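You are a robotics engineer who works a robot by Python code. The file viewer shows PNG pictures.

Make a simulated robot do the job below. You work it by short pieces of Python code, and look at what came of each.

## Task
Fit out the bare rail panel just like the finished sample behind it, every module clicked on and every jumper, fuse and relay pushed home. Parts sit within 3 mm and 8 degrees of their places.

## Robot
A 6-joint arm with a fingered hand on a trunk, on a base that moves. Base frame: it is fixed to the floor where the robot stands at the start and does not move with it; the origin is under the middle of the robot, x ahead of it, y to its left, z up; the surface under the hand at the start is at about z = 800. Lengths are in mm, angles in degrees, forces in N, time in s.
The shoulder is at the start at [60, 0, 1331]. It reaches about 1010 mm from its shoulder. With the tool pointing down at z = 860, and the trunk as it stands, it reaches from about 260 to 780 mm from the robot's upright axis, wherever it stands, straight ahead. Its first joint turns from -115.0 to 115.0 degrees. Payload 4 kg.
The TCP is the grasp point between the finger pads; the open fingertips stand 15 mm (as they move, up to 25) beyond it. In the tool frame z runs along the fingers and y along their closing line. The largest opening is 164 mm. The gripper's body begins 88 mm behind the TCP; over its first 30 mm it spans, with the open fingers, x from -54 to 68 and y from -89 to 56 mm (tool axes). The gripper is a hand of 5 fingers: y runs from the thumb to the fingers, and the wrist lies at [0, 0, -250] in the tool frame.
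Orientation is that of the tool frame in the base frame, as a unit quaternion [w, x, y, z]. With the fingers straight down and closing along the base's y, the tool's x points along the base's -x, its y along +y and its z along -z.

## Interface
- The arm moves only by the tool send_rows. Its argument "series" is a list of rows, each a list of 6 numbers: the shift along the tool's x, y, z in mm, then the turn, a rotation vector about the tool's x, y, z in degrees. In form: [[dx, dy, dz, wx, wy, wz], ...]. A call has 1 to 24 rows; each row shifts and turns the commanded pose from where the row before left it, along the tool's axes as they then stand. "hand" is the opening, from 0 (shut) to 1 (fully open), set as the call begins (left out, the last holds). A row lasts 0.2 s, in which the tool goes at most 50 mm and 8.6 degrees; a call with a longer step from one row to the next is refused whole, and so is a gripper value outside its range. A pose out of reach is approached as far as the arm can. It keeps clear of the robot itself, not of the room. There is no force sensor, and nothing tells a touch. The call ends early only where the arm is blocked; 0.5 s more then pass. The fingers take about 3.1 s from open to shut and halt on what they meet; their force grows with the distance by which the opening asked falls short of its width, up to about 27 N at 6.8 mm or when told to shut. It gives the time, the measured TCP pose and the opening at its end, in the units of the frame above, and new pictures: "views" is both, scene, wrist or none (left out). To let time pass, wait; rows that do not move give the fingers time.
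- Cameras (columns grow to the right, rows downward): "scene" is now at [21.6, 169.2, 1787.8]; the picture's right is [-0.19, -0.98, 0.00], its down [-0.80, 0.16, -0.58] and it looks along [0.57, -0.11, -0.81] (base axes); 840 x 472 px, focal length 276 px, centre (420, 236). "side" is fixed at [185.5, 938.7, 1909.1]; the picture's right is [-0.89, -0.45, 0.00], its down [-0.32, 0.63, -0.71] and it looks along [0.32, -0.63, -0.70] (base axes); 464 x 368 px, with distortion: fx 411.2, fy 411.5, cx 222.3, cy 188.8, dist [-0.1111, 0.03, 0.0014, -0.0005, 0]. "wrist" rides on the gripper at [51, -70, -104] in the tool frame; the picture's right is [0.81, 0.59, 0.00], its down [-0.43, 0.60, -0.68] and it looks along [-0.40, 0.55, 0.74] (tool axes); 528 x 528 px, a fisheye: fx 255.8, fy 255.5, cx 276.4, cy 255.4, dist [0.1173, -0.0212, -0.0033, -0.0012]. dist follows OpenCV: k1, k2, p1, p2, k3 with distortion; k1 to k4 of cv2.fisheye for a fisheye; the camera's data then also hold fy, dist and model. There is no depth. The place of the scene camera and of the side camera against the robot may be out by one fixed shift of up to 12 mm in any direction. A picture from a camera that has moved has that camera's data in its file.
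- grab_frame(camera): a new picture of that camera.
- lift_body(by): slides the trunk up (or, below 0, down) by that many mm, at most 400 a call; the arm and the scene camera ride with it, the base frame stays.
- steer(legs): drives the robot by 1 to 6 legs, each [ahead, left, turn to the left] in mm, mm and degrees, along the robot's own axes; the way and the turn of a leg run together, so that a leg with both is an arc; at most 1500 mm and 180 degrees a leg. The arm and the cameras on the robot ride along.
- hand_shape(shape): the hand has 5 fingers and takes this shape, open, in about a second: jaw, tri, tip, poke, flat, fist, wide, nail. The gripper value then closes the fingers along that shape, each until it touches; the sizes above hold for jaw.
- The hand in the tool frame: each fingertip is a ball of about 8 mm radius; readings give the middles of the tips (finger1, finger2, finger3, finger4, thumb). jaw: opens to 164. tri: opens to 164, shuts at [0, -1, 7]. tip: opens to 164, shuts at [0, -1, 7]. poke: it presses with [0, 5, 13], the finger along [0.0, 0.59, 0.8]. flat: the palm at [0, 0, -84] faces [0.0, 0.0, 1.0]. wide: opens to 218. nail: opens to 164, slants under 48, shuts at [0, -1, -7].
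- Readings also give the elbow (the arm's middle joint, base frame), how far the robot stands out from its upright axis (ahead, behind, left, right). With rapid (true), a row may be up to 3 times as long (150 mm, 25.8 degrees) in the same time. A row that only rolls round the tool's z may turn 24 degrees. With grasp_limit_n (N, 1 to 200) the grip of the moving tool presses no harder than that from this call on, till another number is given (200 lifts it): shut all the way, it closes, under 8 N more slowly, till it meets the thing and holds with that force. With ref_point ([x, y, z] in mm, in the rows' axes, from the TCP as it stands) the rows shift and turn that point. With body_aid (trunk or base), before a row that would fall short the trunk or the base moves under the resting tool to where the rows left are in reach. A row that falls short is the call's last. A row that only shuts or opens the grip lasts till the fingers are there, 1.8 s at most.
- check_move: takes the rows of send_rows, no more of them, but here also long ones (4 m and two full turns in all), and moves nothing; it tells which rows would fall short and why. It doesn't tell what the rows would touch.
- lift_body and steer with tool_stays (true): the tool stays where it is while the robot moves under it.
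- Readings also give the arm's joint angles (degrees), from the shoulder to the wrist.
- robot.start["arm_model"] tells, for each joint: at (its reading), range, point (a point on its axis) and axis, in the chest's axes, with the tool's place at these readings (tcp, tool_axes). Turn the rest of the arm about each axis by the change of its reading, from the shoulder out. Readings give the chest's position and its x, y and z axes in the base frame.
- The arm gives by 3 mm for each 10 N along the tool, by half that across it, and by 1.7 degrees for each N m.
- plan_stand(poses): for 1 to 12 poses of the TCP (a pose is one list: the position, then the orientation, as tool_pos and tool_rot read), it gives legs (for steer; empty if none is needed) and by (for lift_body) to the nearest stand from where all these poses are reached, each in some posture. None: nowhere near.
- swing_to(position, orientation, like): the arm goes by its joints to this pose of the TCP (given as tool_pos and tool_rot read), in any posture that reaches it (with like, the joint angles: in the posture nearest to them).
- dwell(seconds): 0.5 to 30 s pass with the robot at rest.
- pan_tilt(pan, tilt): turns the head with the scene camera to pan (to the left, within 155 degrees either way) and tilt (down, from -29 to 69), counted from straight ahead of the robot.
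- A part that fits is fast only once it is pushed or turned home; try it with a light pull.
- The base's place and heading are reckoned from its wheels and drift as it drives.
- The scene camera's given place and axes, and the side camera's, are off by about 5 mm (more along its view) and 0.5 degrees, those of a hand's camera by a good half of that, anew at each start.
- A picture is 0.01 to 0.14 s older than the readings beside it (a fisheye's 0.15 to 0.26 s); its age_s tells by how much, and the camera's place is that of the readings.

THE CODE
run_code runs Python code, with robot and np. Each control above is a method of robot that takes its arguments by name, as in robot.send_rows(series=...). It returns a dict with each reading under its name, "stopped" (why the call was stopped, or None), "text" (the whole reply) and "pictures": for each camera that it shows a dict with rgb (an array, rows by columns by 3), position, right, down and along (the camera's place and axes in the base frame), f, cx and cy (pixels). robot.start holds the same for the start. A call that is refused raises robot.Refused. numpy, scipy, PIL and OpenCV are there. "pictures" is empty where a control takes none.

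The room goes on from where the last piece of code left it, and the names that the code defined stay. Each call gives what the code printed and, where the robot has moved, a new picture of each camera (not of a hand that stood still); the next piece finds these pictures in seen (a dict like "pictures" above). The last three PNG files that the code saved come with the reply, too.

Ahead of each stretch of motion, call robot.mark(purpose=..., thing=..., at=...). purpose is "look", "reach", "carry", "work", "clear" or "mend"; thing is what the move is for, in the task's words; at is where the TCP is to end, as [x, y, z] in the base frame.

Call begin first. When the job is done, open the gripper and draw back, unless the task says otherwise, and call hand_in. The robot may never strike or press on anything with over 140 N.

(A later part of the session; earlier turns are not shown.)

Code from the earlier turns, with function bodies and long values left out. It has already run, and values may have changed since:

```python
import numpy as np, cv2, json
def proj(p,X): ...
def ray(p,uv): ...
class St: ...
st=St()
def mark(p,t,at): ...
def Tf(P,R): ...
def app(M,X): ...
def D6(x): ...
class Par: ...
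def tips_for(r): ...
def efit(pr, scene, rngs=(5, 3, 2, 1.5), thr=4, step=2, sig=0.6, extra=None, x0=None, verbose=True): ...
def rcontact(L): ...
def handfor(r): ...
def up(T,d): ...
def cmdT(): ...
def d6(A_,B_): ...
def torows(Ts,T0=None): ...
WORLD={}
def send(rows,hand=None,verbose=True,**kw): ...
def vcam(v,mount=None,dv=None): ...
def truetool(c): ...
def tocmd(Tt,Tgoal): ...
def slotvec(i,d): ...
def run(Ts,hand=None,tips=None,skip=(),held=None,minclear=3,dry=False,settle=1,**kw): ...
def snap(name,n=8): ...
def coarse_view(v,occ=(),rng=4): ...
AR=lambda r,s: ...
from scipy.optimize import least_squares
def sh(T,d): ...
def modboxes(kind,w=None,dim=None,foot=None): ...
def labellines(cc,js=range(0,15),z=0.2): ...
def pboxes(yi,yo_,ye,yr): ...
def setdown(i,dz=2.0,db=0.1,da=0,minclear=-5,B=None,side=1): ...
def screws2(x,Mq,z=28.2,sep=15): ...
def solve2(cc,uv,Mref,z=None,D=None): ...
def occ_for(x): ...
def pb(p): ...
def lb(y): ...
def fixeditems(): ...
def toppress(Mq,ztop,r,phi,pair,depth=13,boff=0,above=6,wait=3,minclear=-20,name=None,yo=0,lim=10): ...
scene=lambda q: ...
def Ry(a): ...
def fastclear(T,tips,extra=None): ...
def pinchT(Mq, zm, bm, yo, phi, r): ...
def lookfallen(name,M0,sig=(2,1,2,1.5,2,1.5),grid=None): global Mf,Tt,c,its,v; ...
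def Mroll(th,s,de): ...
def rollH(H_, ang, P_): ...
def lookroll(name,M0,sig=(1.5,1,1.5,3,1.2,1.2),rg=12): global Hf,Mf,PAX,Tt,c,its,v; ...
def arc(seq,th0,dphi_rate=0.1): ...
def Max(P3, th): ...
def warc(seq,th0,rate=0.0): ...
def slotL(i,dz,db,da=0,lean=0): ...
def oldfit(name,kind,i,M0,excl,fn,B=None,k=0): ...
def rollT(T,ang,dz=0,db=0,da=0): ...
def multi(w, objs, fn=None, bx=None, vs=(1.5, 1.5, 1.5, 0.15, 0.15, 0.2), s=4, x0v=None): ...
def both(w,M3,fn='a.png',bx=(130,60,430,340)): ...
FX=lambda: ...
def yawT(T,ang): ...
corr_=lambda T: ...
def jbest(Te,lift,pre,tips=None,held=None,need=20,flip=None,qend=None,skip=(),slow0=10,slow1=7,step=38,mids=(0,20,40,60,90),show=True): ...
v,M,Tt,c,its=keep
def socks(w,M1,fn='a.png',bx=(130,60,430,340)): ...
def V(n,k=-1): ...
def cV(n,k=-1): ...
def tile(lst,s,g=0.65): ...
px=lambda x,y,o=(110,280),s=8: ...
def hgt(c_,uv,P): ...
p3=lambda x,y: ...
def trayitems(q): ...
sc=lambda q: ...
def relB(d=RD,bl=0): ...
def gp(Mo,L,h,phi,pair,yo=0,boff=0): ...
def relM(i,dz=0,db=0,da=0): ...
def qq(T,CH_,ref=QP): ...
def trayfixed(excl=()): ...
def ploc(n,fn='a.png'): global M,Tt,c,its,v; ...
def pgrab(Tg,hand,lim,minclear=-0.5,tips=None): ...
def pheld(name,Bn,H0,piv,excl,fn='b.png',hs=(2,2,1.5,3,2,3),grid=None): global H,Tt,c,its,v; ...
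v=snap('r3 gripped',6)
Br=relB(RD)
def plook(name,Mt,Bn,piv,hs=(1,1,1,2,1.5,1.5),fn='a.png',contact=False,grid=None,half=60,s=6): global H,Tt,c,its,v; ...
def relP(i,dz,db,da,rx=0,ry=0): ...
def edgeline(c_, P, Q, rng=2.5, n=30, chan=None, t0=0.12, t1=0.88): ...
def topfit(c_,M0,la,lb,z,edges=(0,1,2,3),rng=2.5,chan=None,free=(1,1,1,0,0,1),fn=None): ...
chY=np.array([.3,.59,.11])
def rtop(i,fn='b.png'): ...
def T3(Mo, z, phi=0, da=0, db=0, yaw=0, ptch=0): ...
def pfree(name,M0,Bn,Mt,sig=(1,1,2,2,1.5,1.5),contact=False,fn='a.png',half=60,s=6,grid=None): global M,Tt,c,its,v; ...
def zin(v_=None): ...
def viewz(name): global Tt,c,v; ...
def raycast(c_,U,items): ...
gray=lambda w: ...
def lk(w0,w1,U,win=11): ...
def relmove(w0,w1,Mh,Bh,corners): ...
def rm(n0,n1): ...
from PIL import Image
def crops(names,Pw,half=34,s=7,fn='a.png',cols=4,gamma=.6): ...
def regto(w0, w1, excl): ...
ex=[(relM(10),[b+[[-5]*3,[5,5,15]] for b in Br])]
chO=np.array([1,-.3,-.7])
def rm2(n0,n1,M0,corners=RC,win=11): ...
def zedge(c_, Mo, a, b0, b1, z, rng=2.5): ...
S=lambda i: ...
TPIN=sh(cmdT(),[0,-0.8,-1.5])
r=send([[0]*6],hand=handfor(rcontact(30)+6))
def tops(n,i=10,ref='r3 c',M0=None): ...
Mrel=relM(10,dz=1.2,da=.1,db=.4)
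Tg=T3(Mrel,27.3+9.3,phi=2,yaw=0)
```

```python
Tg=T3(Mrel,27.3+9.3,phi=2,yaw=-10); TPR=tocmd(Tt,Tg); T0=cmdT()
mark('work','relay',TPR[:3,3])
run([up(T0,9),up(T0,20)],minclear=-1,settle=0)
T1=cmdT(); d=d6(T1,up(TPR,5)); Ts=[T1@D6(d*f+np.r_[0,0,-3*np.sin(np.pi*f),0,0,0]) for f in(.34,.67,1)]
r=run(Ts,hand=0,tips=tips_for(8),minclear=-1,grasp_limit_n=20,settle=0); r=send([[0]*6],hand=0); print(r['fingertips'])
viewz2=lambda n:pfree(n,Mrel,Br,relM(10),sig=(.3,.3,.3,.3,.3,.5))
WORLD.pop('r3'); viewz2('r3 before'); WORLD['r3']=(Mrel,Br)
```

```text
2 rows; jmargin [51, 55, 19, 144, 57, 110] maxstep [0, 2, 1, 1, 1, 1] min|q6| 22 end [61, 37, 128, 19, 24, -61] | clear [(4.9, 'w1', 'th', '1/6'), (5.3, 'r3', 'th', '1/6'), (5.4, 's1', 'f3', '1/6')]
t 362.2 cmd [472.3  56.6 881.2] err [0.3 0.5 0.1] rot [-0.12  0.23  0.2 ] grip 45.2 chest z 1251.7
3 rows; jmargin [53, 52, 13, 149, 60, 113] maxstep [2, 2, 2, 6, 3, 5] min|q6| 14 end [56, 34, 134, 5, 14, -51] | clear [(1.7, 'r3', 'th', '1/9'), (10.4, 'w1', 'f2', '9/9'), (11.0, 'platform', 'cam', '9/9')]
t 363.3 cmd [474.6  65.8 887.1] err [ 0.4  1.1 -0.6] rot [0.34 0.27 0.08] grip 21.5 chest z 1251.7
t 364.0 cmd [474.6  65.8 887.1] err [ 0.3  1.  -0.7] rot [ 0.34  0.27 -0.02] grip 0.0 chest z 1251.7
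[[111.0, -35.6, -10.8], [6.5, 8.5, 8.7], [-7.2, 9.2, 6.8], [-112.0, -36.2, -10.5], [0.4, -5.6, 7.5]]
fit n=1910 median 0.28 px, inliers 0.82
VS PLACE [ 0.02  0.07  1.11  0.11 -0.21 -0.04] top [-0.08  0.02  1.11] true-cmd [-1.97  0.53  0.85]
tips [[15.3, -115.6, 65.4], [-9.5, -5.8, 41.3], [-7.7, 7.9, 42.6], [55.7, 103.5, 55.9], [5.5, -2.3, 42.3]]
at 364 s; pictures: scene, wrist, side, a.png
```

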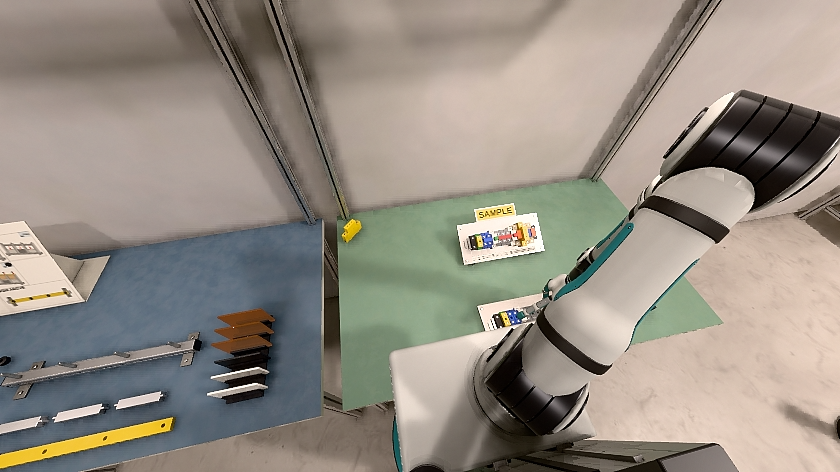

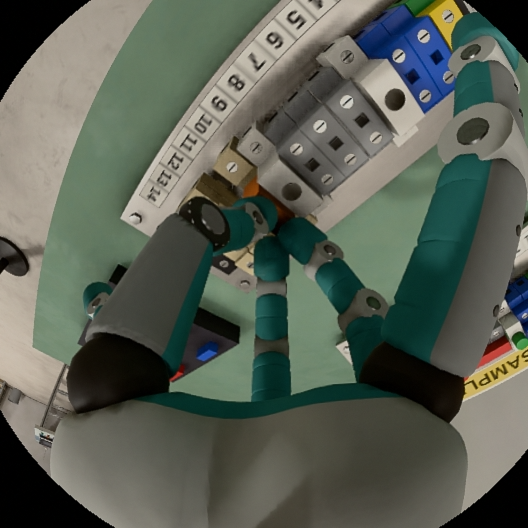

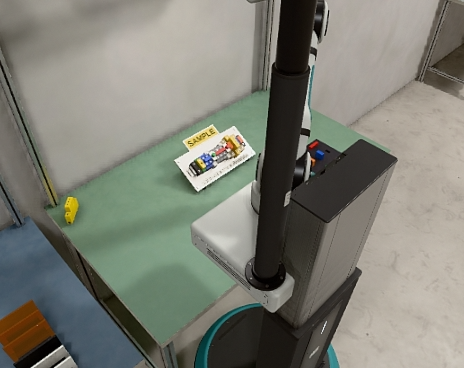

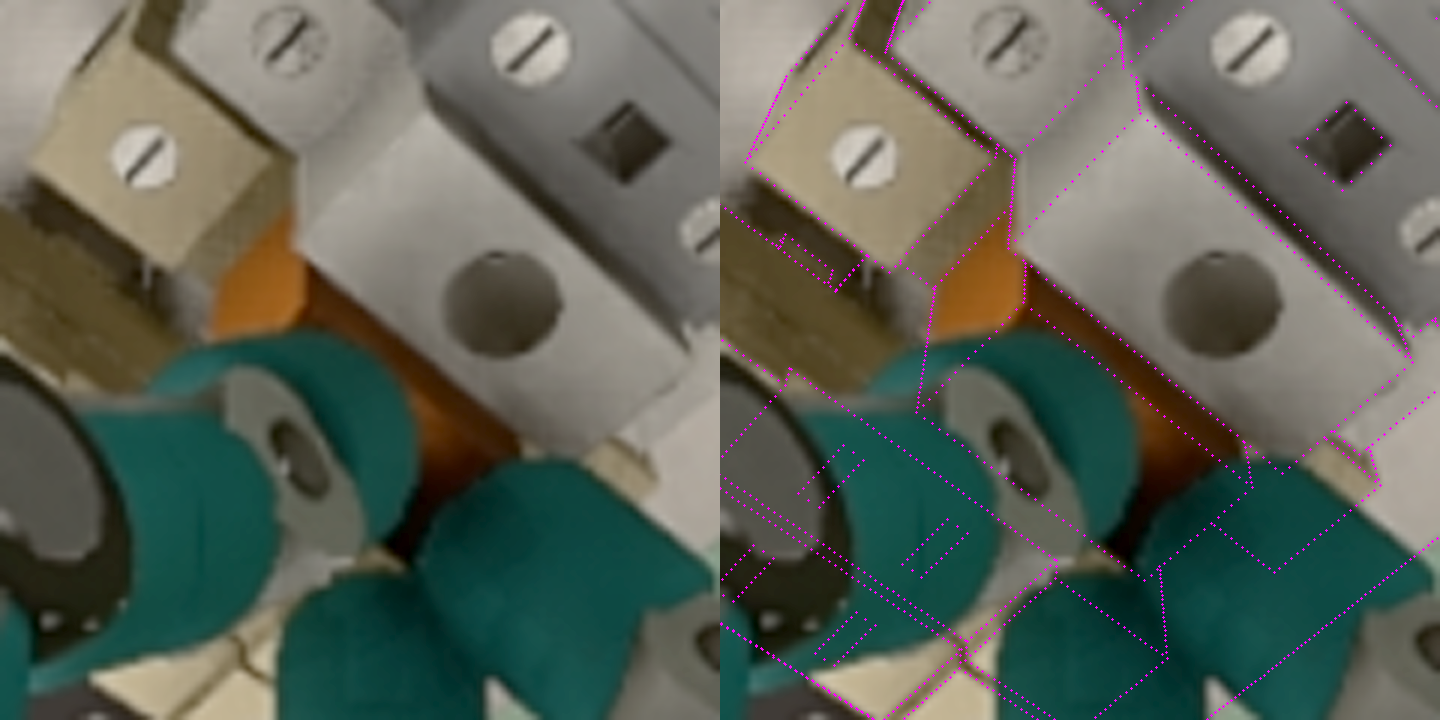

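```python
T0=cmdT(); e=slotvec(10,[1.0,-0.3,0])
r=run([sh(T0,e+[0,0,-3.5]),sh(T0,e+[0,0,-7]),sh(T0,e+[0,0,-10])],minclear=-12); print(r['fingertips'])
def seeit(n):
    global v,c,Tt
    v=snap(n,6); v['contact']=True; c=vcam(v); dv0=coarse_view(v,[]); pr=Par(); pr.add('v',np.zeros(6),(1.5,1.5,1.5,.1,.1,.12))
    q=efit(pr,lambda q:[(vcam(v,dv=q['v']),fixeditems(),[])],(2,1.5),thr=2.5,step=2,x0=dv0,verbose=False); v['dv']=q['v']; c=vcam(v,dv=q['v']); Tt=truetool(c)
    print(n,'true-cmd',(Tt[:3,3]-st.P).round(1),'reading',(v['Tt'][:3,3]-st.P).round(1))
seeit('r3 p1'); print(app(np.linalg.inv(relM(10))@Tt,v['tips'][[1,2,4]]).round(1).tolist())
```

```text
3 rows; jmargin [56, 52, 13, 158, 67, 121] maxstep [0, 1, 0, 0, 1, 0] min|q6| 13 end [56, 35, 133, 6, 13, -51] | clear [(-6.1, 'r3', 'f2', '9/9'), (-1.1, 'w1', 'f2', '9/9'), (11.5, 'platform', 'cam', '1/9')]
t 365.3 cmd [473.6  66.1 877.1] err [ 0.9 -0.2  8.5] rot [ 0.31 -0.46 -0.09] grip 0.0 chest z 1252.8
[[98.5, -31.9, -0.2], [4.7, 3.7, 10.5], [-5.4, 4.6, 6.1], [-97.9, -31.7, 1.0], [0.0, -4.4, 5.5]]
r3 p1 true-cmd [-0.8 -0.   9.6] reading [ 0.9 -0.2  8.5]
[[-4.7, -4.7, 38.2], [-3.8, 5.6, 42.2], [4.1, -1.3, 43.0]]
at 365 s; pictures: scene, wrist, side
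```

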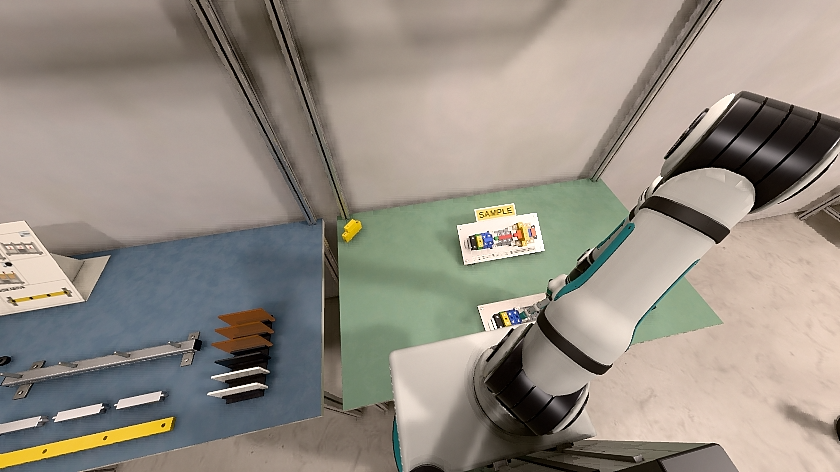

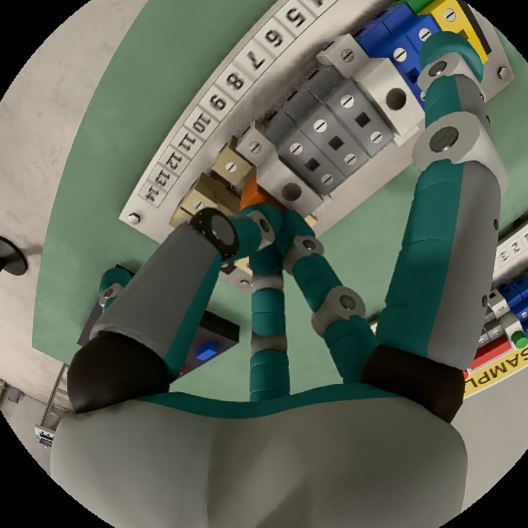

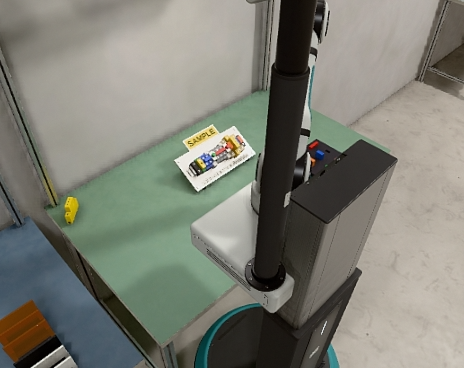

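```python
T1=cmdT()
r=run([sh(T1,[0.8,0,-2]),sh(T1,[1.3,0,-4])],minclear=-16); print(r['fingertips'])
seeit('r3 p2'); print(app(np.linalg.inv(relM(10))@Tt,v['tips'][[1,2,4]]).round(1).tolist())
crops(['r3 before','r3 p1','r3 p2'],app(relM(10),[[12,-2,16.]])[0],half=30,s=10,cols=3)
rm2('r3 before','r3 p1',Mrel,corners=np.array([[15,0,0],[15,-7.7,20.],[15,7.7,3.]]),win=7)
rm2('r3 p1','r3 p2',Mrel,corners=np.array([[15,0,0],[15,-7.7,20.],[15,7.7,3.]]),win=7)
```

```text
2 rows; jmargin [56, 54, 14, 158, 68, 121] maxstep [0, 1, 0, 1, 1, 2] min|q6| 13 end [56, 36, 133, 6, 13, -51] | clear [(-8.1, 'r3', 'f2', '4/6'), (-2.3, 'w1', 'f2', '6/6'), (6.7, 'w2', 'f1', '6/6')]
t 366.1 cmd [474.9  66.1 873.1] err [ 1.5 -0.7 12.1] rot [ 0.31 -0.46 -0.09] grip 0.0 chest z 1252.5
[[89.0, -29.1, 5.2], [5.8, 3.3, 11.1], [-5.4, 4.6, 6.1], [-89.5, -28.8, 5.5], [0.2, -3.5, 6.5]]
r3 p2 true-cmd [-1.4 -0.8 13.1] reading [ 1.5 -0.7 12.1]
[[-5.2, -5.1, 37.1], [-4.4, 6.4, 41.7], [2.5, -0.6, 41.5]]
r3 before -> r3 p1 n 139 res 0.08 hand moved [ 0.2  -0.1  -1.18] px vs fixed [[26.84000015258789, -36.369998931884766], [-0.47999998927116394, -0.10999999940395355], [0.9800000190734863, 14.1899995803833]] px per mm (a,b,z) [[-1.2, -0.95], [-1.01, 1.07], [-0.07, 0.66]]
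r3 p1 -> r3 p2 n 144 res 0.05 hand moved [ 0.45 -0.09 -0.23] px vs fixed [[0.23000000417232513, 2.369999885559082], [0.17000000178813934, 0.0], [0.20999999344348907, -0.6299999952316284]] px per mm (a,b,z) [[-1.2, -0.95], [-1.01, 1.07], [-0.07, 0.66]]
at 366 s; pictures: scene, wrist, side, a.png
```

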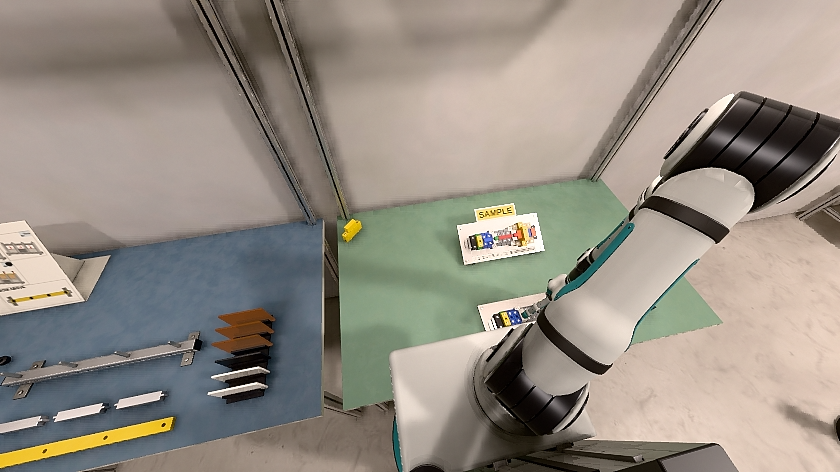

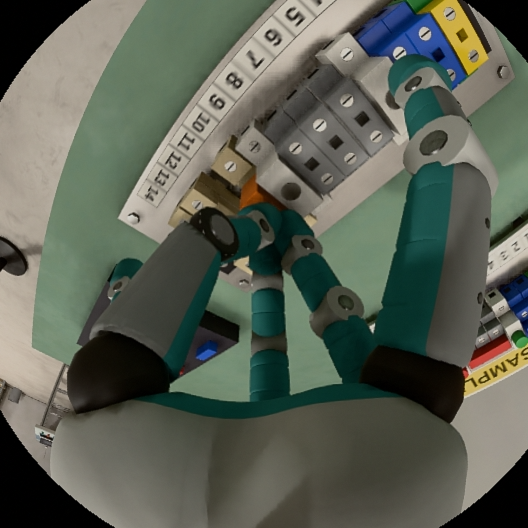

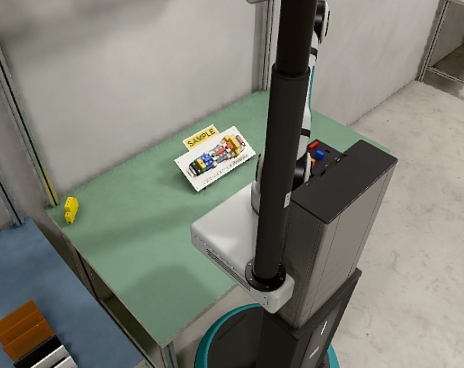

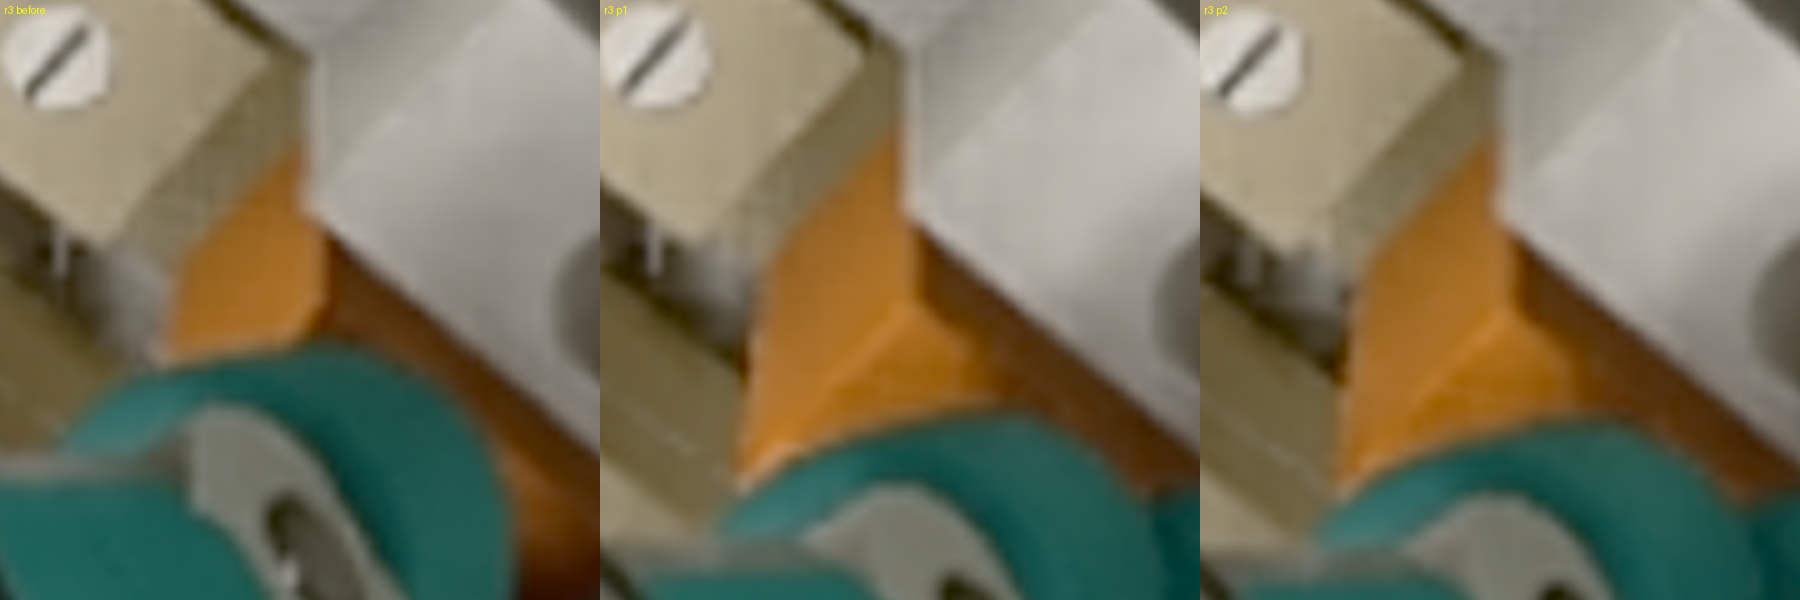

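```python
T0=cmdT(); mark('work','relay',TPIN[:3,3])
run([up(T0,8),up(T0,15.5)],minclear=-16,settle=0)
TP2=sh(TPIN,[0.3,0.0,2.5]); T1=cmdT(); d=d6(T1,up(TP2,22)); Ts=[T1@D6(d*f) for f in(.25,.5,.75,1)]
ho=handfor(rcontact(30)+6)
r=run(Ts,hand=ho,tips=tips_for(rcontact(30)+6),minclear=-3,grasp_limit_n=10,settle=0); print(r['fingertips'])
r=send([[0]*6],hand=ho,verbose=False); print(r['fingertips'])
T1=cmdT(); r=run([up(TP2,12),up(TP2,4),TP2],minclear=1)
WORLD.pop('r3'); seeit('r3 free 2'); tops('r3 free'); tops('r3 free 2'); rm2('r3 free','r3 free 2',Mrel)
crops(['r3 free','r3 free 2'],app(relM(10),[[0,-2,26.]])[0],half=45,s=8,cols=3)
```

```text
2 rows; jmargin [56, 51, 13, 158, 66, 121] maxstep [0, 1, 0, 2, 1, 2] min|q6| 14 end [56, 33, 134, 5, 15, -51] | clear [(-8.0, 'r3', 'f2', '1/6'), (-1.6, 'w1', 'f2', '1/6'), (3.0, 'w2', 'f1', '1/6')]
t 367.1 cmd [474.9  66.1 888.6] err [ 0.9  1.8 -0.2] rot [-0.21 -0.02 -0.03] grip 0.0 chest z 1251.4
4 rows; jmargin [51, 52, 14, 146, 57, 112] maxstep [1, 1, 1, 5, 3, 4] min|q6| 14 end [61, 37, 128, 18, 24, -60] | clear [(10.7, 'r3', 'th', '12/12'), (10.8, 'platform', 'cam', '1/12'), (12.8, 'w1', 'th', '8/12')]
t 368.4 cmd [472.6  56.6 885.7] err [ 0.3 -0.1  1.5] rot [-0.03 -0.17  0.06] grip 45.7 chest z 1251.6
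[[111.7, -36.4, -8.9], [17.0, 25.0, 6.1], [-18.2, 25.1, 5.8], [-111.6, -36.3, -10.2], [0.1, -30.0, 4.4]]
[[111.7, -36.4, -8.9], [17.0, 25.0, 6.1], [-18.2, 25.1, 5.8], [-110.9, -36.2, -8.9], [0.1, -30.0, 4.4]]
3 rows; jmargin [51, 56, 19, 144, 58, 110] maxstep [0, 2, 0, 1, 1, 1] min|q6| 22 end [61, 40, 127, 20, 22, -62] | clear [(4.3, 's1', 'f3', '9/9'), (5.2, 'w1', 'th', '8/9'), (5.3, 'r3', 'th', '5/9')]
t 369.8 cmd [472.6  56.6 863.7] err [-1.  -0.1 -0.7] rot [-0.04 -0.18  0.16] grip 45.7 chest z 1251.6
r3 free 2 true-cmd [-1.6 -0.7  1.4] reading [-1.  -0.1 -0.7]
r3 free       | [0.34 0.23 1.48] res 0.15 | [0.14 0.4  1.3 ] res 0.11 | [0.13 0.38 1.29] res 0.14 yaw -0.6 hand z 861.71
r3 free 2     | [0.57 0.32 1.15] res 0.07 | [0.46 0.38 1.3 ] res 0.14 | [0.43 0.4  1.15] res 0.12 yaw -0.5 hand z 865.13
r3 free -> r3 free 2 n 174 res 0.13 hand moved [0.72 0.11 3.45] px vs fixed [[-0.5600000023841858, -0.2199999988079071], [-0.03999999910593033, 1.3700000047683716], [-0.6299999952316284, -0.550000011920929], [-0.8299999833106995, -0.11999999731779099]] px per mm (a,b,z) [[-1.77, -1.05], [-1.22, 1.7], [0.28, 0.84]]
at 370 s; pictures: scene, wrist, side, a.png
```

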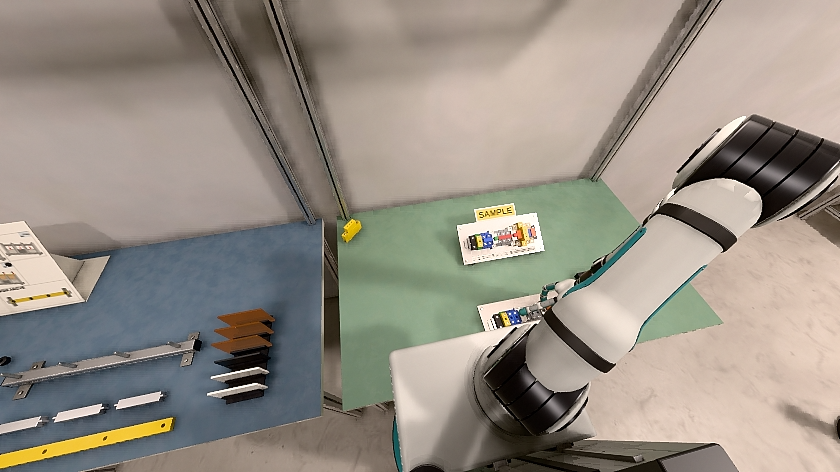

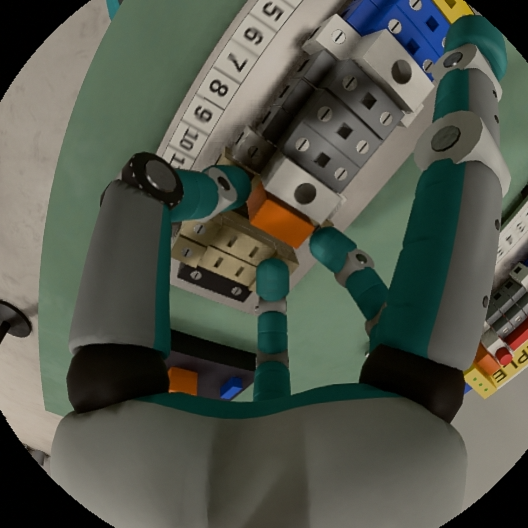

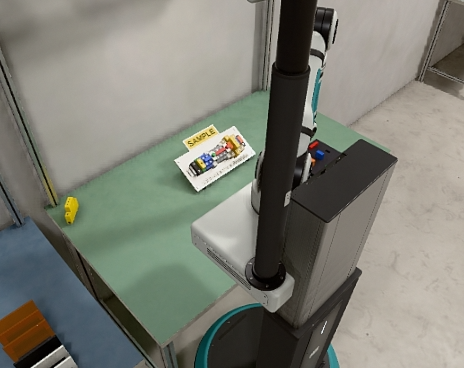

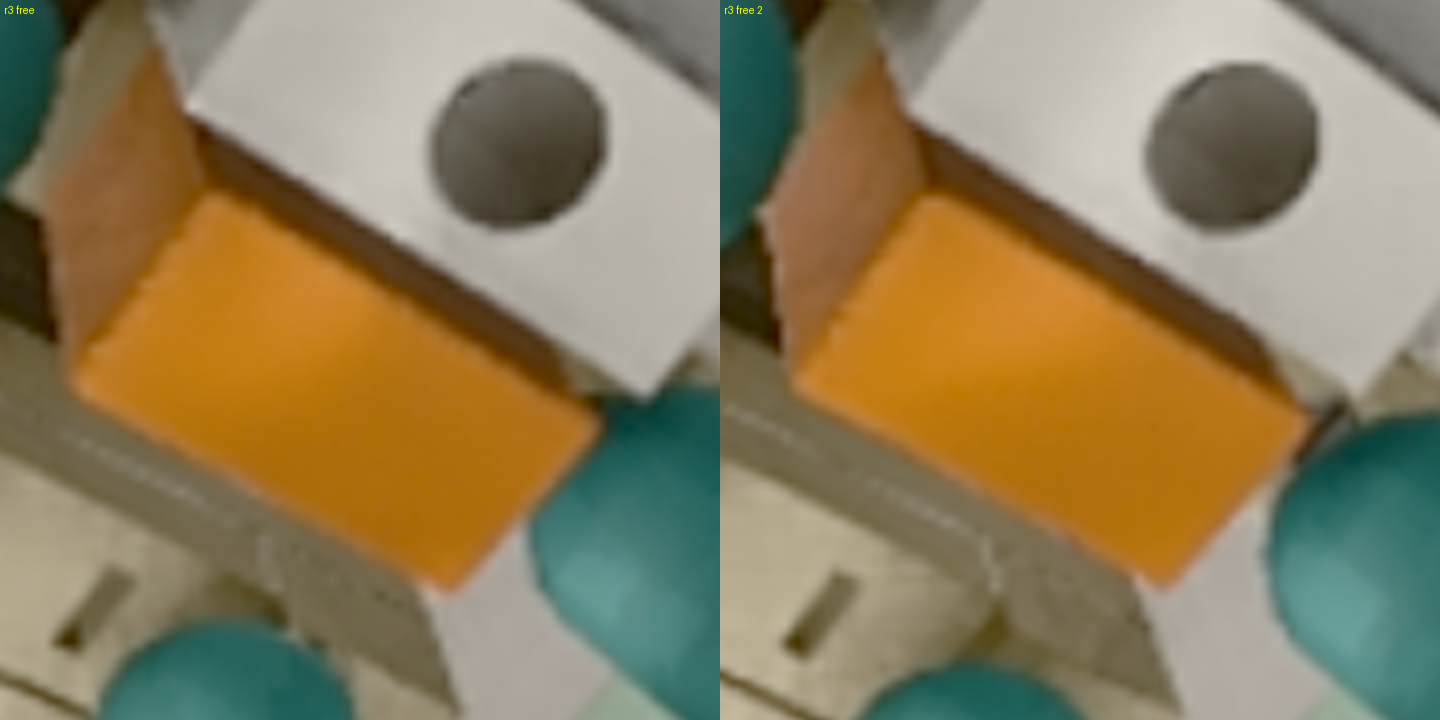

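```python
print(app(np.linalg.inv(Mrel)@Tt,v['tips'][[1,2,4]]).round(1).tolist())
hg=handfor(rcontact(30)-3)
r=send([[0]*6]*2,hand=hg,grasp_limit_n=1); print(r['fingertips'])
seeit('r3 pinch 4'); tops('r3 pinch 4'); print(app(np.linalg.inv(Mrel)@Tt,v['tips'][[1,2,4]]).round(1).tolist())
```

```text
[[-27.6, -0.0, 22.8], [-17.3, 33.0, 16.4], [29.9, -0.5, 21.6]]
t 371.2 cmd [472.6  56.6 863.7] err [-1.   0.1 -0.6] rot [-0.04 -0.18  0.16] grip 32.5 chest z 1251.6
[[109.4, -35.4, -7.5], [13.2, 18.3, 5.5], [-12.9, 17.7, 6.4], [-111.0, -36.8, -9.4], [0.0, -23.6, 6.2]]
r3 pinch 4 true-cmd [-2.1 -0.6  0.1] reading [-1.   0.1 -0.6]
r3 pinch 4    | [1.8  0.14 2.87] res 0.19 | [1.46 0.42 2.25] res 0.17 | [1.47 0.37 2.32] res 0.17 yaw -1.0 hand z 863.84
[[-19.6, 1.6, 21.4], [-11.3, 25.7, 15.7], [24.3, 1.1, 18.5]]
at 371 s; pictures: scene, wrist, side
```

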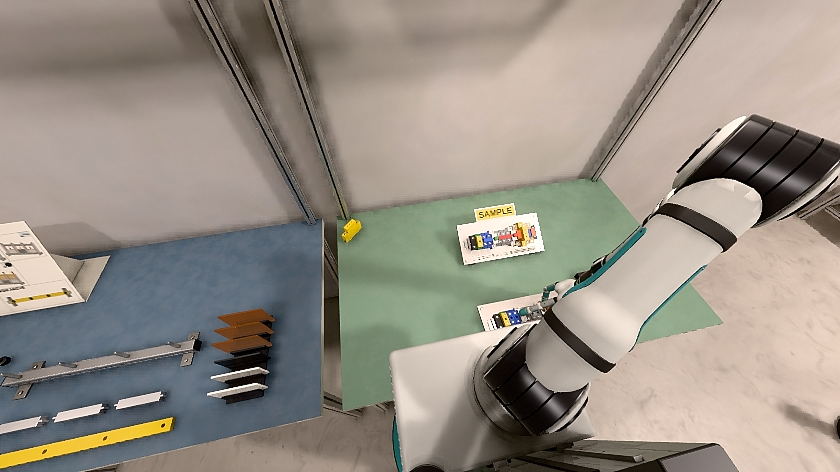

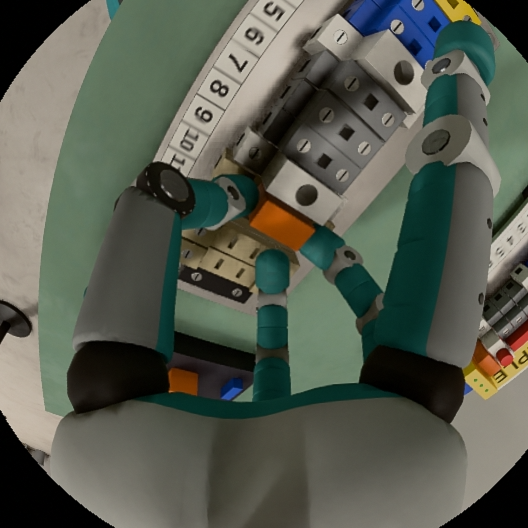

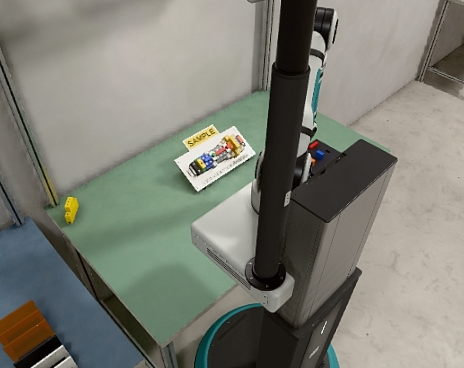

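```python
r=send([[0]*6],hand=hg,grasp_limit_n=1); print(r['fingertips'])
seeit('r3 pinch 4b'); tops('r3 pinch 4b')
T0=cmdT(); r=run([up(T0,1.3),up(T0,2.6),up(T0,4)],minclear=-5); print(r['fingertips'])
seeit('r3 pull 4'); tops('r3 pull 4',M0=relM(10,dz=3,da=.8)); rm2('r3 pinch 4b','r3 pull 4',Mrel)
crops(['r3 free 2','r3 pinch 4b','r3 pull 4'],app(relM(10),[[0,-2,26.]])[0],half=45,s=6,cols=3)
```

```text
t 371.6 cmd [472.6  56.6 863.7] err [-1.   0.1 -0.7] rot [-0.04 -0.18  0.16] grip 32.5 chest z 1251.6
[[106.9, -34.5, -5.6], [13.2, 18.3, 5.5], [-12.9, 17.7, 6.4], [-111.0, -36.8, -9.4], [0.0, -23.6, 6.2]]
r3 pinch 4b true-cmd [-2.2 -0.6  0.1] reading [-1.   0.1 -0.7]
r3 pinch 4b   | [1.8  0.04 2.86] res 0.17 | [1.41 0.38 2.09] res 0.13 | [1.47 0.29 2.29] res 0.13 yaw -1.0 hand z 863.81
3 rows; jmargin [51, 58, 20, 144, 59, 110] maxstep [0, 0, 0, 1, 0, 1] min|q6| 22 end [61, 40, 127, 20, 22, -62] | clear [(3.0, 'w1', 'th', '1/9'), (7.0, 's1', 'f3', '1/9'), (8.4, 's2', 'th', '1/9')]
t 372.6 cmd [472.6  56.6 867.7] err [-0.3  0.7 -0.3] rot [-0.04 -0.18  0.16] grip 32.6 chest z 1251.6
[[106.9, -34.5, -5.6], [13.1, 17.9, 5.6], [-12.9, 17.7, 6.4], [-111.0, -36.8, -9.4], [0.0, -23.6, 6.2]]
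r3 pull 4 true-cmd [-2.  -0.7  0.1] reading [-0.3  0.7 -0.3]
r3 pull 4     | [2.38 0.09 7.16] res 0.24 | [2.09 0.46 6.66] res 0.17 | [2.11 0.4  6.72] res 0.16 yaw -1.5 hand z 867.88
r3 pinch 4b -> r3 pull 4 n 164 res 0.11 hand moved [ 0.22 -0.13  4.04] px vs fixed [[1.0399999618530273, 2.259999990463257], [1.6799999475479126, 2.369999885559082], [1.440000057220459, 4.039999961853027], [-0.12999999523162842, 3.25]] px per mm (a,b,z) [[-1.74, -1.04], [-1.19, 1.67], [0.27, 0.81]]
at 373 s; pictures: scene, wrist, side, a.png
```

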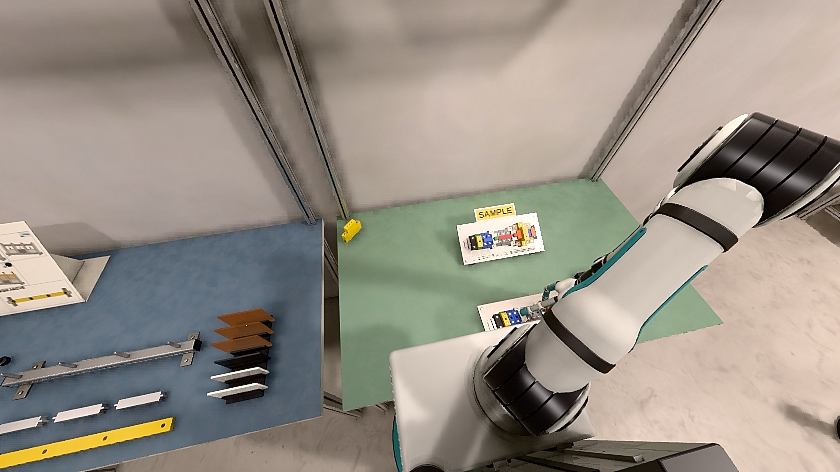

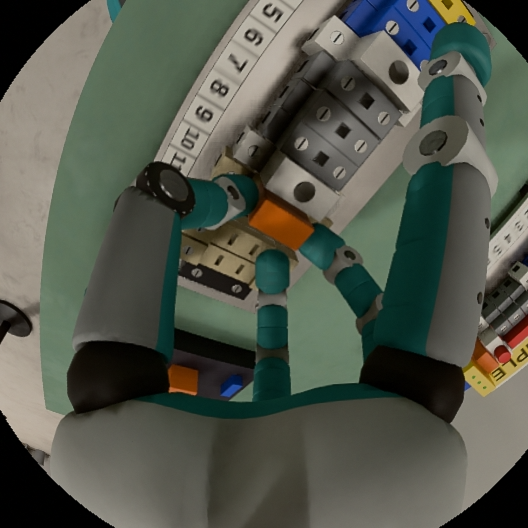

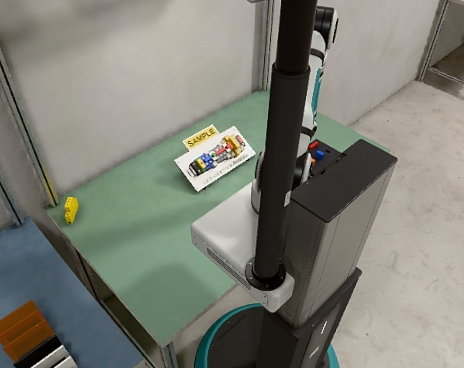

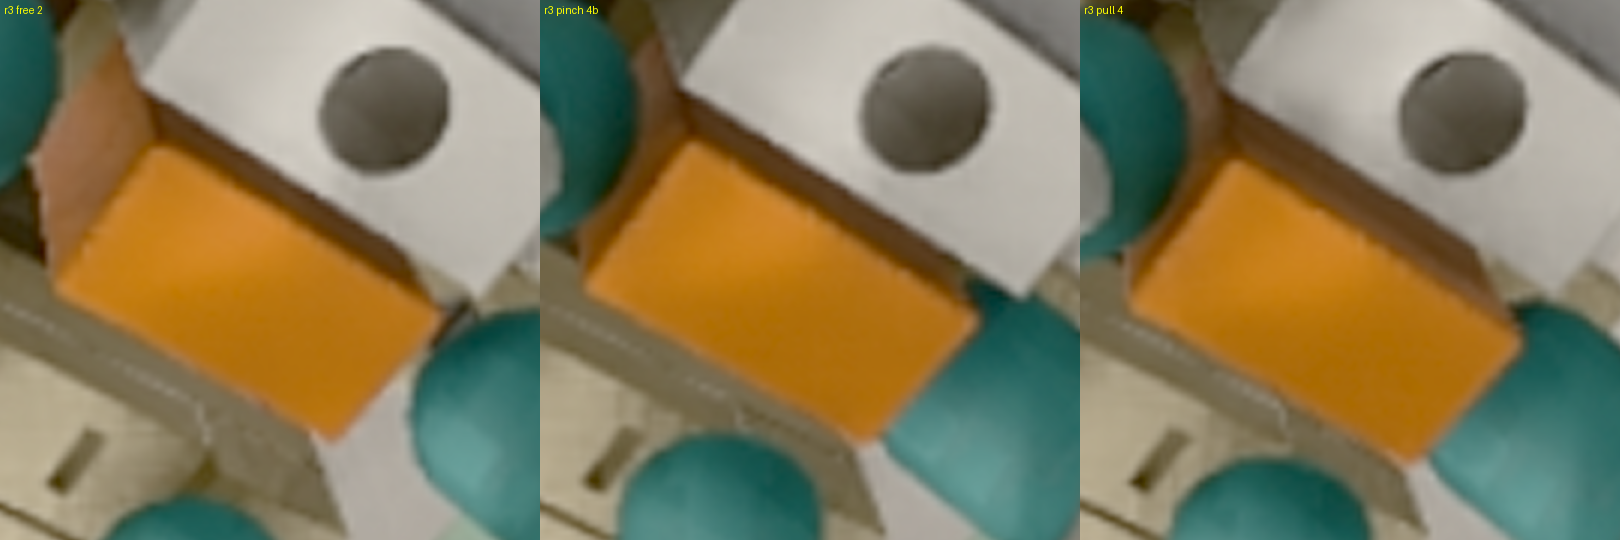

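```python
Mnow=relM(10,dz=5.7,da=0.6,db=.3)@D6([0,0,0,0,2.0,-1.3]); H=np.linalg.inv(Tt)@Mnow
T0=cmdT(); mark('mend','relay',st.P+[0,0,9])
r=send(torows([up(T0,3),up(T0,8),up(T0,20),up(T0,36),up(T0,44),up(T0,36),up(T0,22),up(T0,13),up(T0,10.5)])+[[0]*6]*2,hand=hg,grasp_limit_n=3); print(r['fingertips'])
plook('r3 low 3',relM(10,dz=1.2,da=.2,db=.3),Br,20,hs=(1.5,1,1.5,3,2,2),grid=[AR(2,.5),AR(1,.5),AR(1,1),AR(4,2),[0],[0]])
```

```text
t 375.1 cmd [472.6  56.6 878.2] err [ 0.5 -0.7 -0.4] rot [-0.12 -0.1   0.17] grip 30.5 chest z 1251.6
[[103.3, -33.5, -1.7], [13.5, 18.7, 7.3], [-12.3, 17.1, 5.8], [-106.6, -35.4, -4.5], [1.0, -23.4, 5.8]]
fit n=2056 median 0.28 px, inliers 0.87
dv [-1.46 -1.15 -0.81 -0.17  0.04 -0.24] dh [-0.5   0.3  -1.16 -1.76 -0.69  1.21] sd [0.15 0.11 0.34 0.2  0.36 0.25]
VS PLACE [-5.90e-01  3.00e-02  1.45e+01 -1.81e+00  1.36e+00 -1.00e-02] true-cmd [-1.28 -1.03  0.77] tips in part [[2.1, -98.0, 43.5], [-21.0, 0.9, 19.9], [-11.6, 24.9, 17.5], [67.1, 99.4, 14.3], [23.0, 0.2, 20.3]]
at 375 s; pictures: scene, wrist, side, a.png
```

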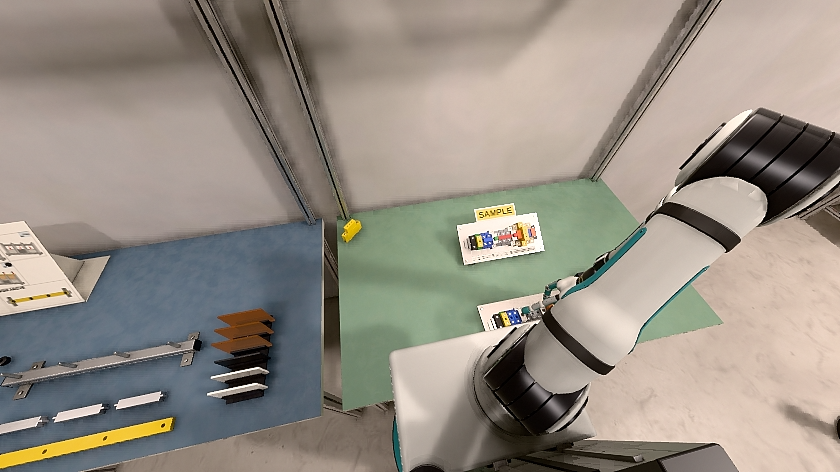

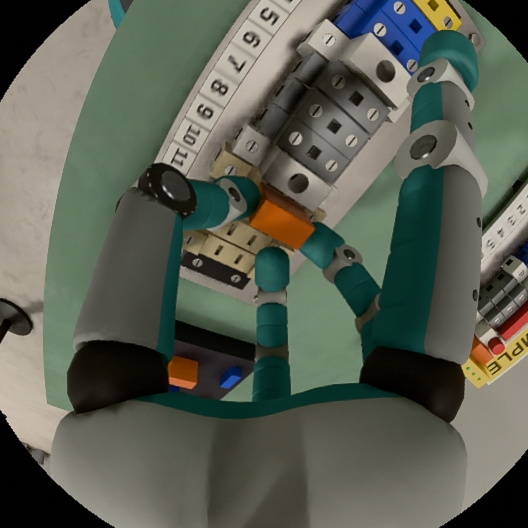

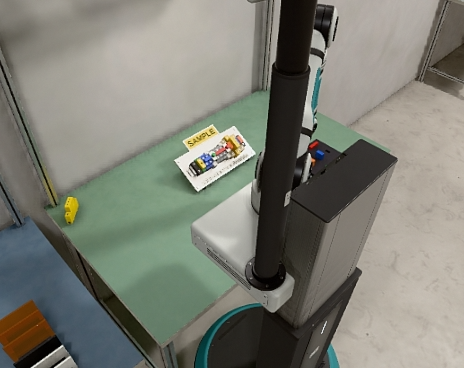

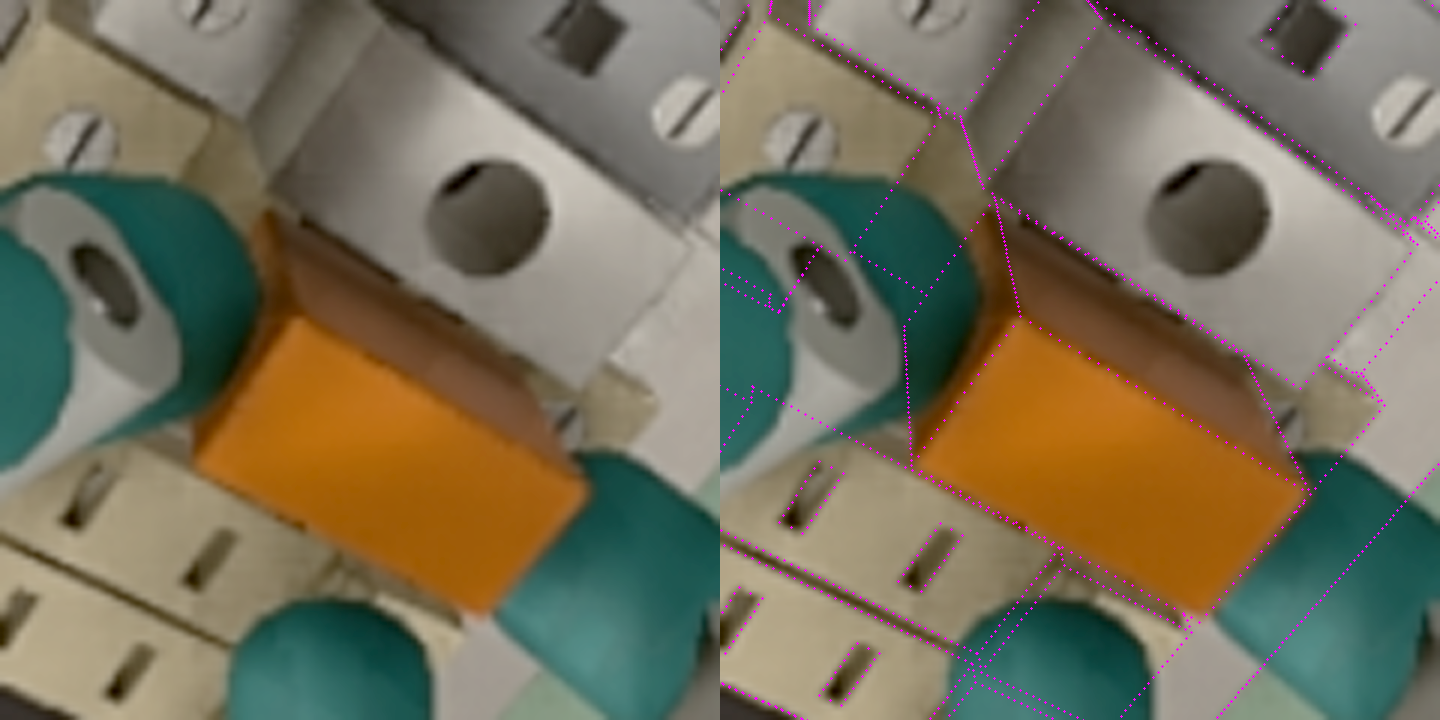

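```python
def boxC(B):
    (x0,y0,z0),(x1,y1,z1)=B; return np.array([[x1,y0,z1],[x0,y0,z1],[x0,y1,z1],[x1,y1,z1],[x1,y0,z0],[x0,y0,z0],[x0,y1,z0],[x1,y1,z0]])
def boxfit(c_,M0,B,edges,sig=(2,2,2,3,3,3),rngs=(2.5,1.5,1.2),chan=None,fn='a.png',piv=None,half=50,s=7,px=.25):
    # edges: (i,j,t0,t1) corners 0 near-left-top,1 far-left-top,2 far-right-top,3 near-right-top, +4 bottom
    C=boxC(B); x=np.zeros(6); o=Tf([0,0,B[1,2] if piv is None else piv],np.eye(3)); oi=np.linalg.inv(o); Mx=lambda x:M0@o@D6(x)@oi; sig=np.array(sig,float)
    for rg in rngs:
        Cw=app(Mx(x),C); E_=[edgeline(c_,Cw[e[0]],Cw[e[1]],rg,n=14,chan=chY if chan is None else chan,t0=e[2],t1=e[3]) for e in edges]; R_=[np.array([ray(c_,p) for p in U]) for U in E_]
        def f(y):
            Cw=app(Mx(y),C)-c_['position']; out=[]
            for e,r_ in zip(edges,R_):
                nn=np.cross(Cw[e[0]],Cw[e[1]]); nn/=np.linalg.norm(nn); out.append((r_/np.linalg.norm(r_,axis=1)[:,None])@nn*256/px/2.5)
            return np.r_[np.concatenate(out),y/sig]
        s_=least_squares(f,x,loss='soft_l1',f_scale=.5); x=s_.x
    res=[round(float(np.median(r_)*px*2.5),2) for r_ in s_.fun[:-6].reshape(len(edges),-1)]
    if fn:
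        u=proj(c_,app(Mx(x),[C.mean(0)]))[0].round(); A=np.asarray(c_['rgb'],np.float32); A2=cv2.warpAffine(A,np.array([[1/s,0,u[0]-half],[0,1/s,u[1]-half]]),(2*half*s,2*half*s),flags=cv2.INTER_CUBIC|cv2.WARP_INVERSE_MAP)
        im=(255*np.clip(A2/255,0,1)**.65).astype(np.uint8); im2=im.copy(); P_=lambda U:((U-u+half)*s).round().astype(int)
        for U in E_:
            for p in P_(U): cv2.circle(im2,tuple(map(int,p)),2,(0,255,255),-1)
        Cw=app(Mx(x),C)
        for i,j in[(0,1),(1,2),(2,3),(3,0),(0,4),(1,5),(3,7),(4,5),(4,7)]: cv2.polylines(im2,[P_(proj(c_,Cw[i]+(Cw[j]-Cw[i])*np.linspace(0,1,8)[:,None]))],False,(255,0,255),1)
        Image.fromarray(np.hstack([im,im2])).save(fn)
    return Mx(x),res
Mt=relM(10,dz=1.2,da=.2,db=.3)
ETOP=[(0,1,.12,.88),(1,2,.15,.85),(2,3,.12,.88),(3,0,.15,.85)]
Mx,res=boxfit(c,Tt@H@Tf([0,0,27.3],np.eye(3))@D6([0,0,0,2.5,0,0])@Tf([0,0,-27.3],np.eye(3)),Br[0],ETOP+[(0,4,.15,.85),(1,5,.3,.9),(4,5,.75,.95)])
print(d6(Mt,Mx).round(2),res)
```

```text
[ 2.84 -0.66 18.07 -1.43 -2.34 -0.38] [-0.01, -0.02, -0.12, 0.04, -0.13, -0.15, -0.06]
at 375 s; pictures: a.png
```

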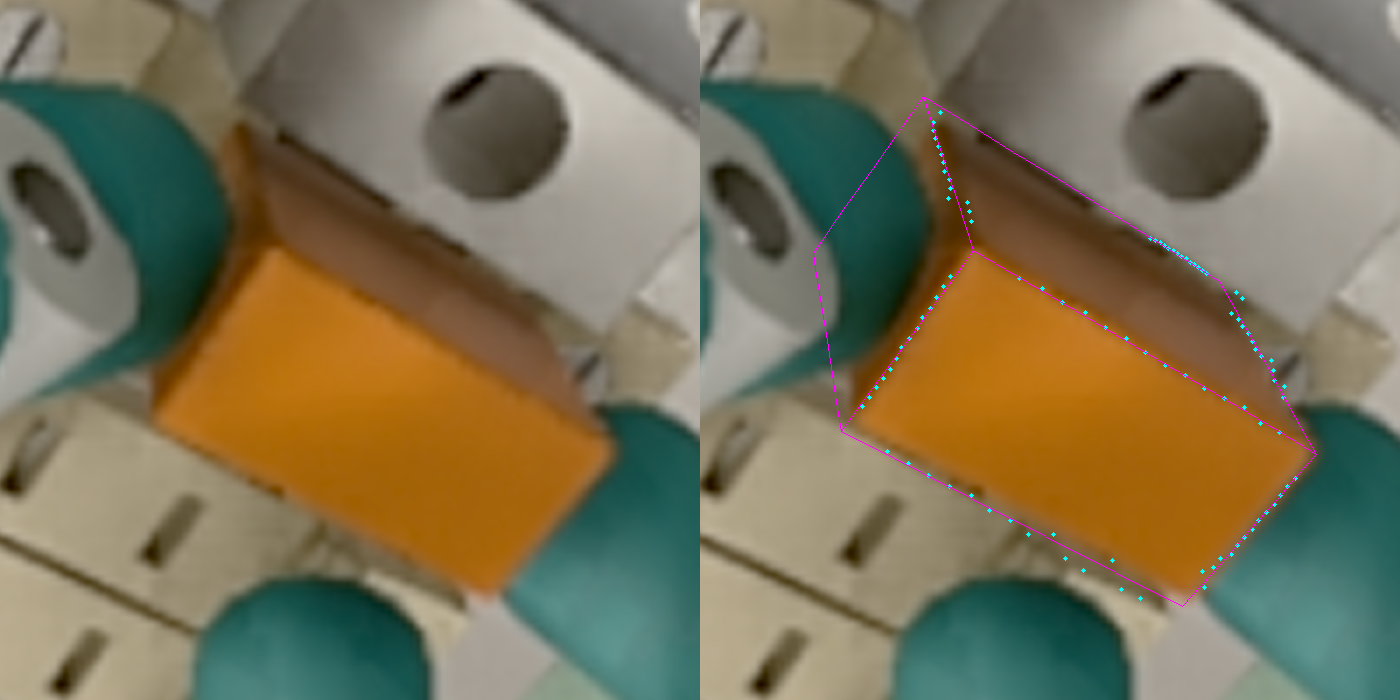

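```python
u=proj(c,app(Mx,[boxC(Br[0]).mean(0)]))[0].round()
def pnp(c_,M0,B,pts,u,half,s,sig=(3,3,1.0,4,4,3),px=.4):
    C=boxC(B)[list(pts)]; U=np.array(list(pts.values()),float)/s+u-half; o=Tf([0,0,B[1,2]],np.eye(3)); oi=np.linalg.inv(o); Mx=lambda x:M0@o@D6(x)@oi
    s_=least_squares(lambda x:np.r_[((proj(c_,app(Mx(x),C))-U)/px).ravel(),x/np.array(sig)],np.zeros(6)); print('px res',(s_.fun[:-6]*px).round(1)); return Mx(s_.x)
Mx=pnp(c,Tt@H,Br[0],{0:(277,246),1:(615,448),2:(492,600),3:(152,416),4:(241,124),5:(535,318)},u,50,7)
print(d6(Mt,Mx).round(2),'top',app(np.linalg.inv(Mt)@Mx,[0,0,27.3]).round(2),'blade tips',app(np.linalg.inv(Mt)@Mx,[0,0,-10]).round(2))
```

```text
px res [-0.1 -0.9  0.1  0.2 -0.2  0.8  0.2  0.4  0.4  0.5 -0.3 -1. ]
[-1.86  1.91 13.52  1.99  3.22  0.32] top [-0.32  0.97 40.76] blade tips [-2.42  2.25  3.54]
at 375 s; pictures: none, as the robot has not moved
```

```python
def raw(names,u,half=40,s=8,fn='a.png',gamma=.6,cols=3,grid=True):
    ims=[]
    for n in names:
        A=np.asarray(V(n)['rgb'],np.float32); B=cv2.warpAffine(A,np.array([[1/s,0,u[0]-half],[0,1/s,u[1]-half]]),(2*half*s,2*half*s),flags=cv2.INTER_CUBIC|cv2.WARP_INVERSE_MAP)
        a=(255*np.clip(B/255,0,1)**gamma).astype(np.uint8)
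        if grid:
            for x in range(0,2*half*s,10*s):
                for y in range(0,2*half*s,10*s): cv2.drawMarker(a,(x,y),(255,255,255),cv2.MARKER_CROSS,5,1)
        cv2.putText(a,n,(5,14),0,.5,(255,255,0),1); ims.append(a)
    while len(ims)%cols and len(ims)>cols: ims.append(ims[0]*0)
    Image.fromarray(np.vstack([np.hstack(ims[i:i+cols]) for i in range(0,len(ims),cols)])).save(fn)
print(u); raw(['r3 pull 4','r3 low 3','r3 low 2','r3 over','r3 low','r3 clear 2'],u,half=40,s=8)
```

```text
[277. 214.]
at 375 s; pictures: a.png
```

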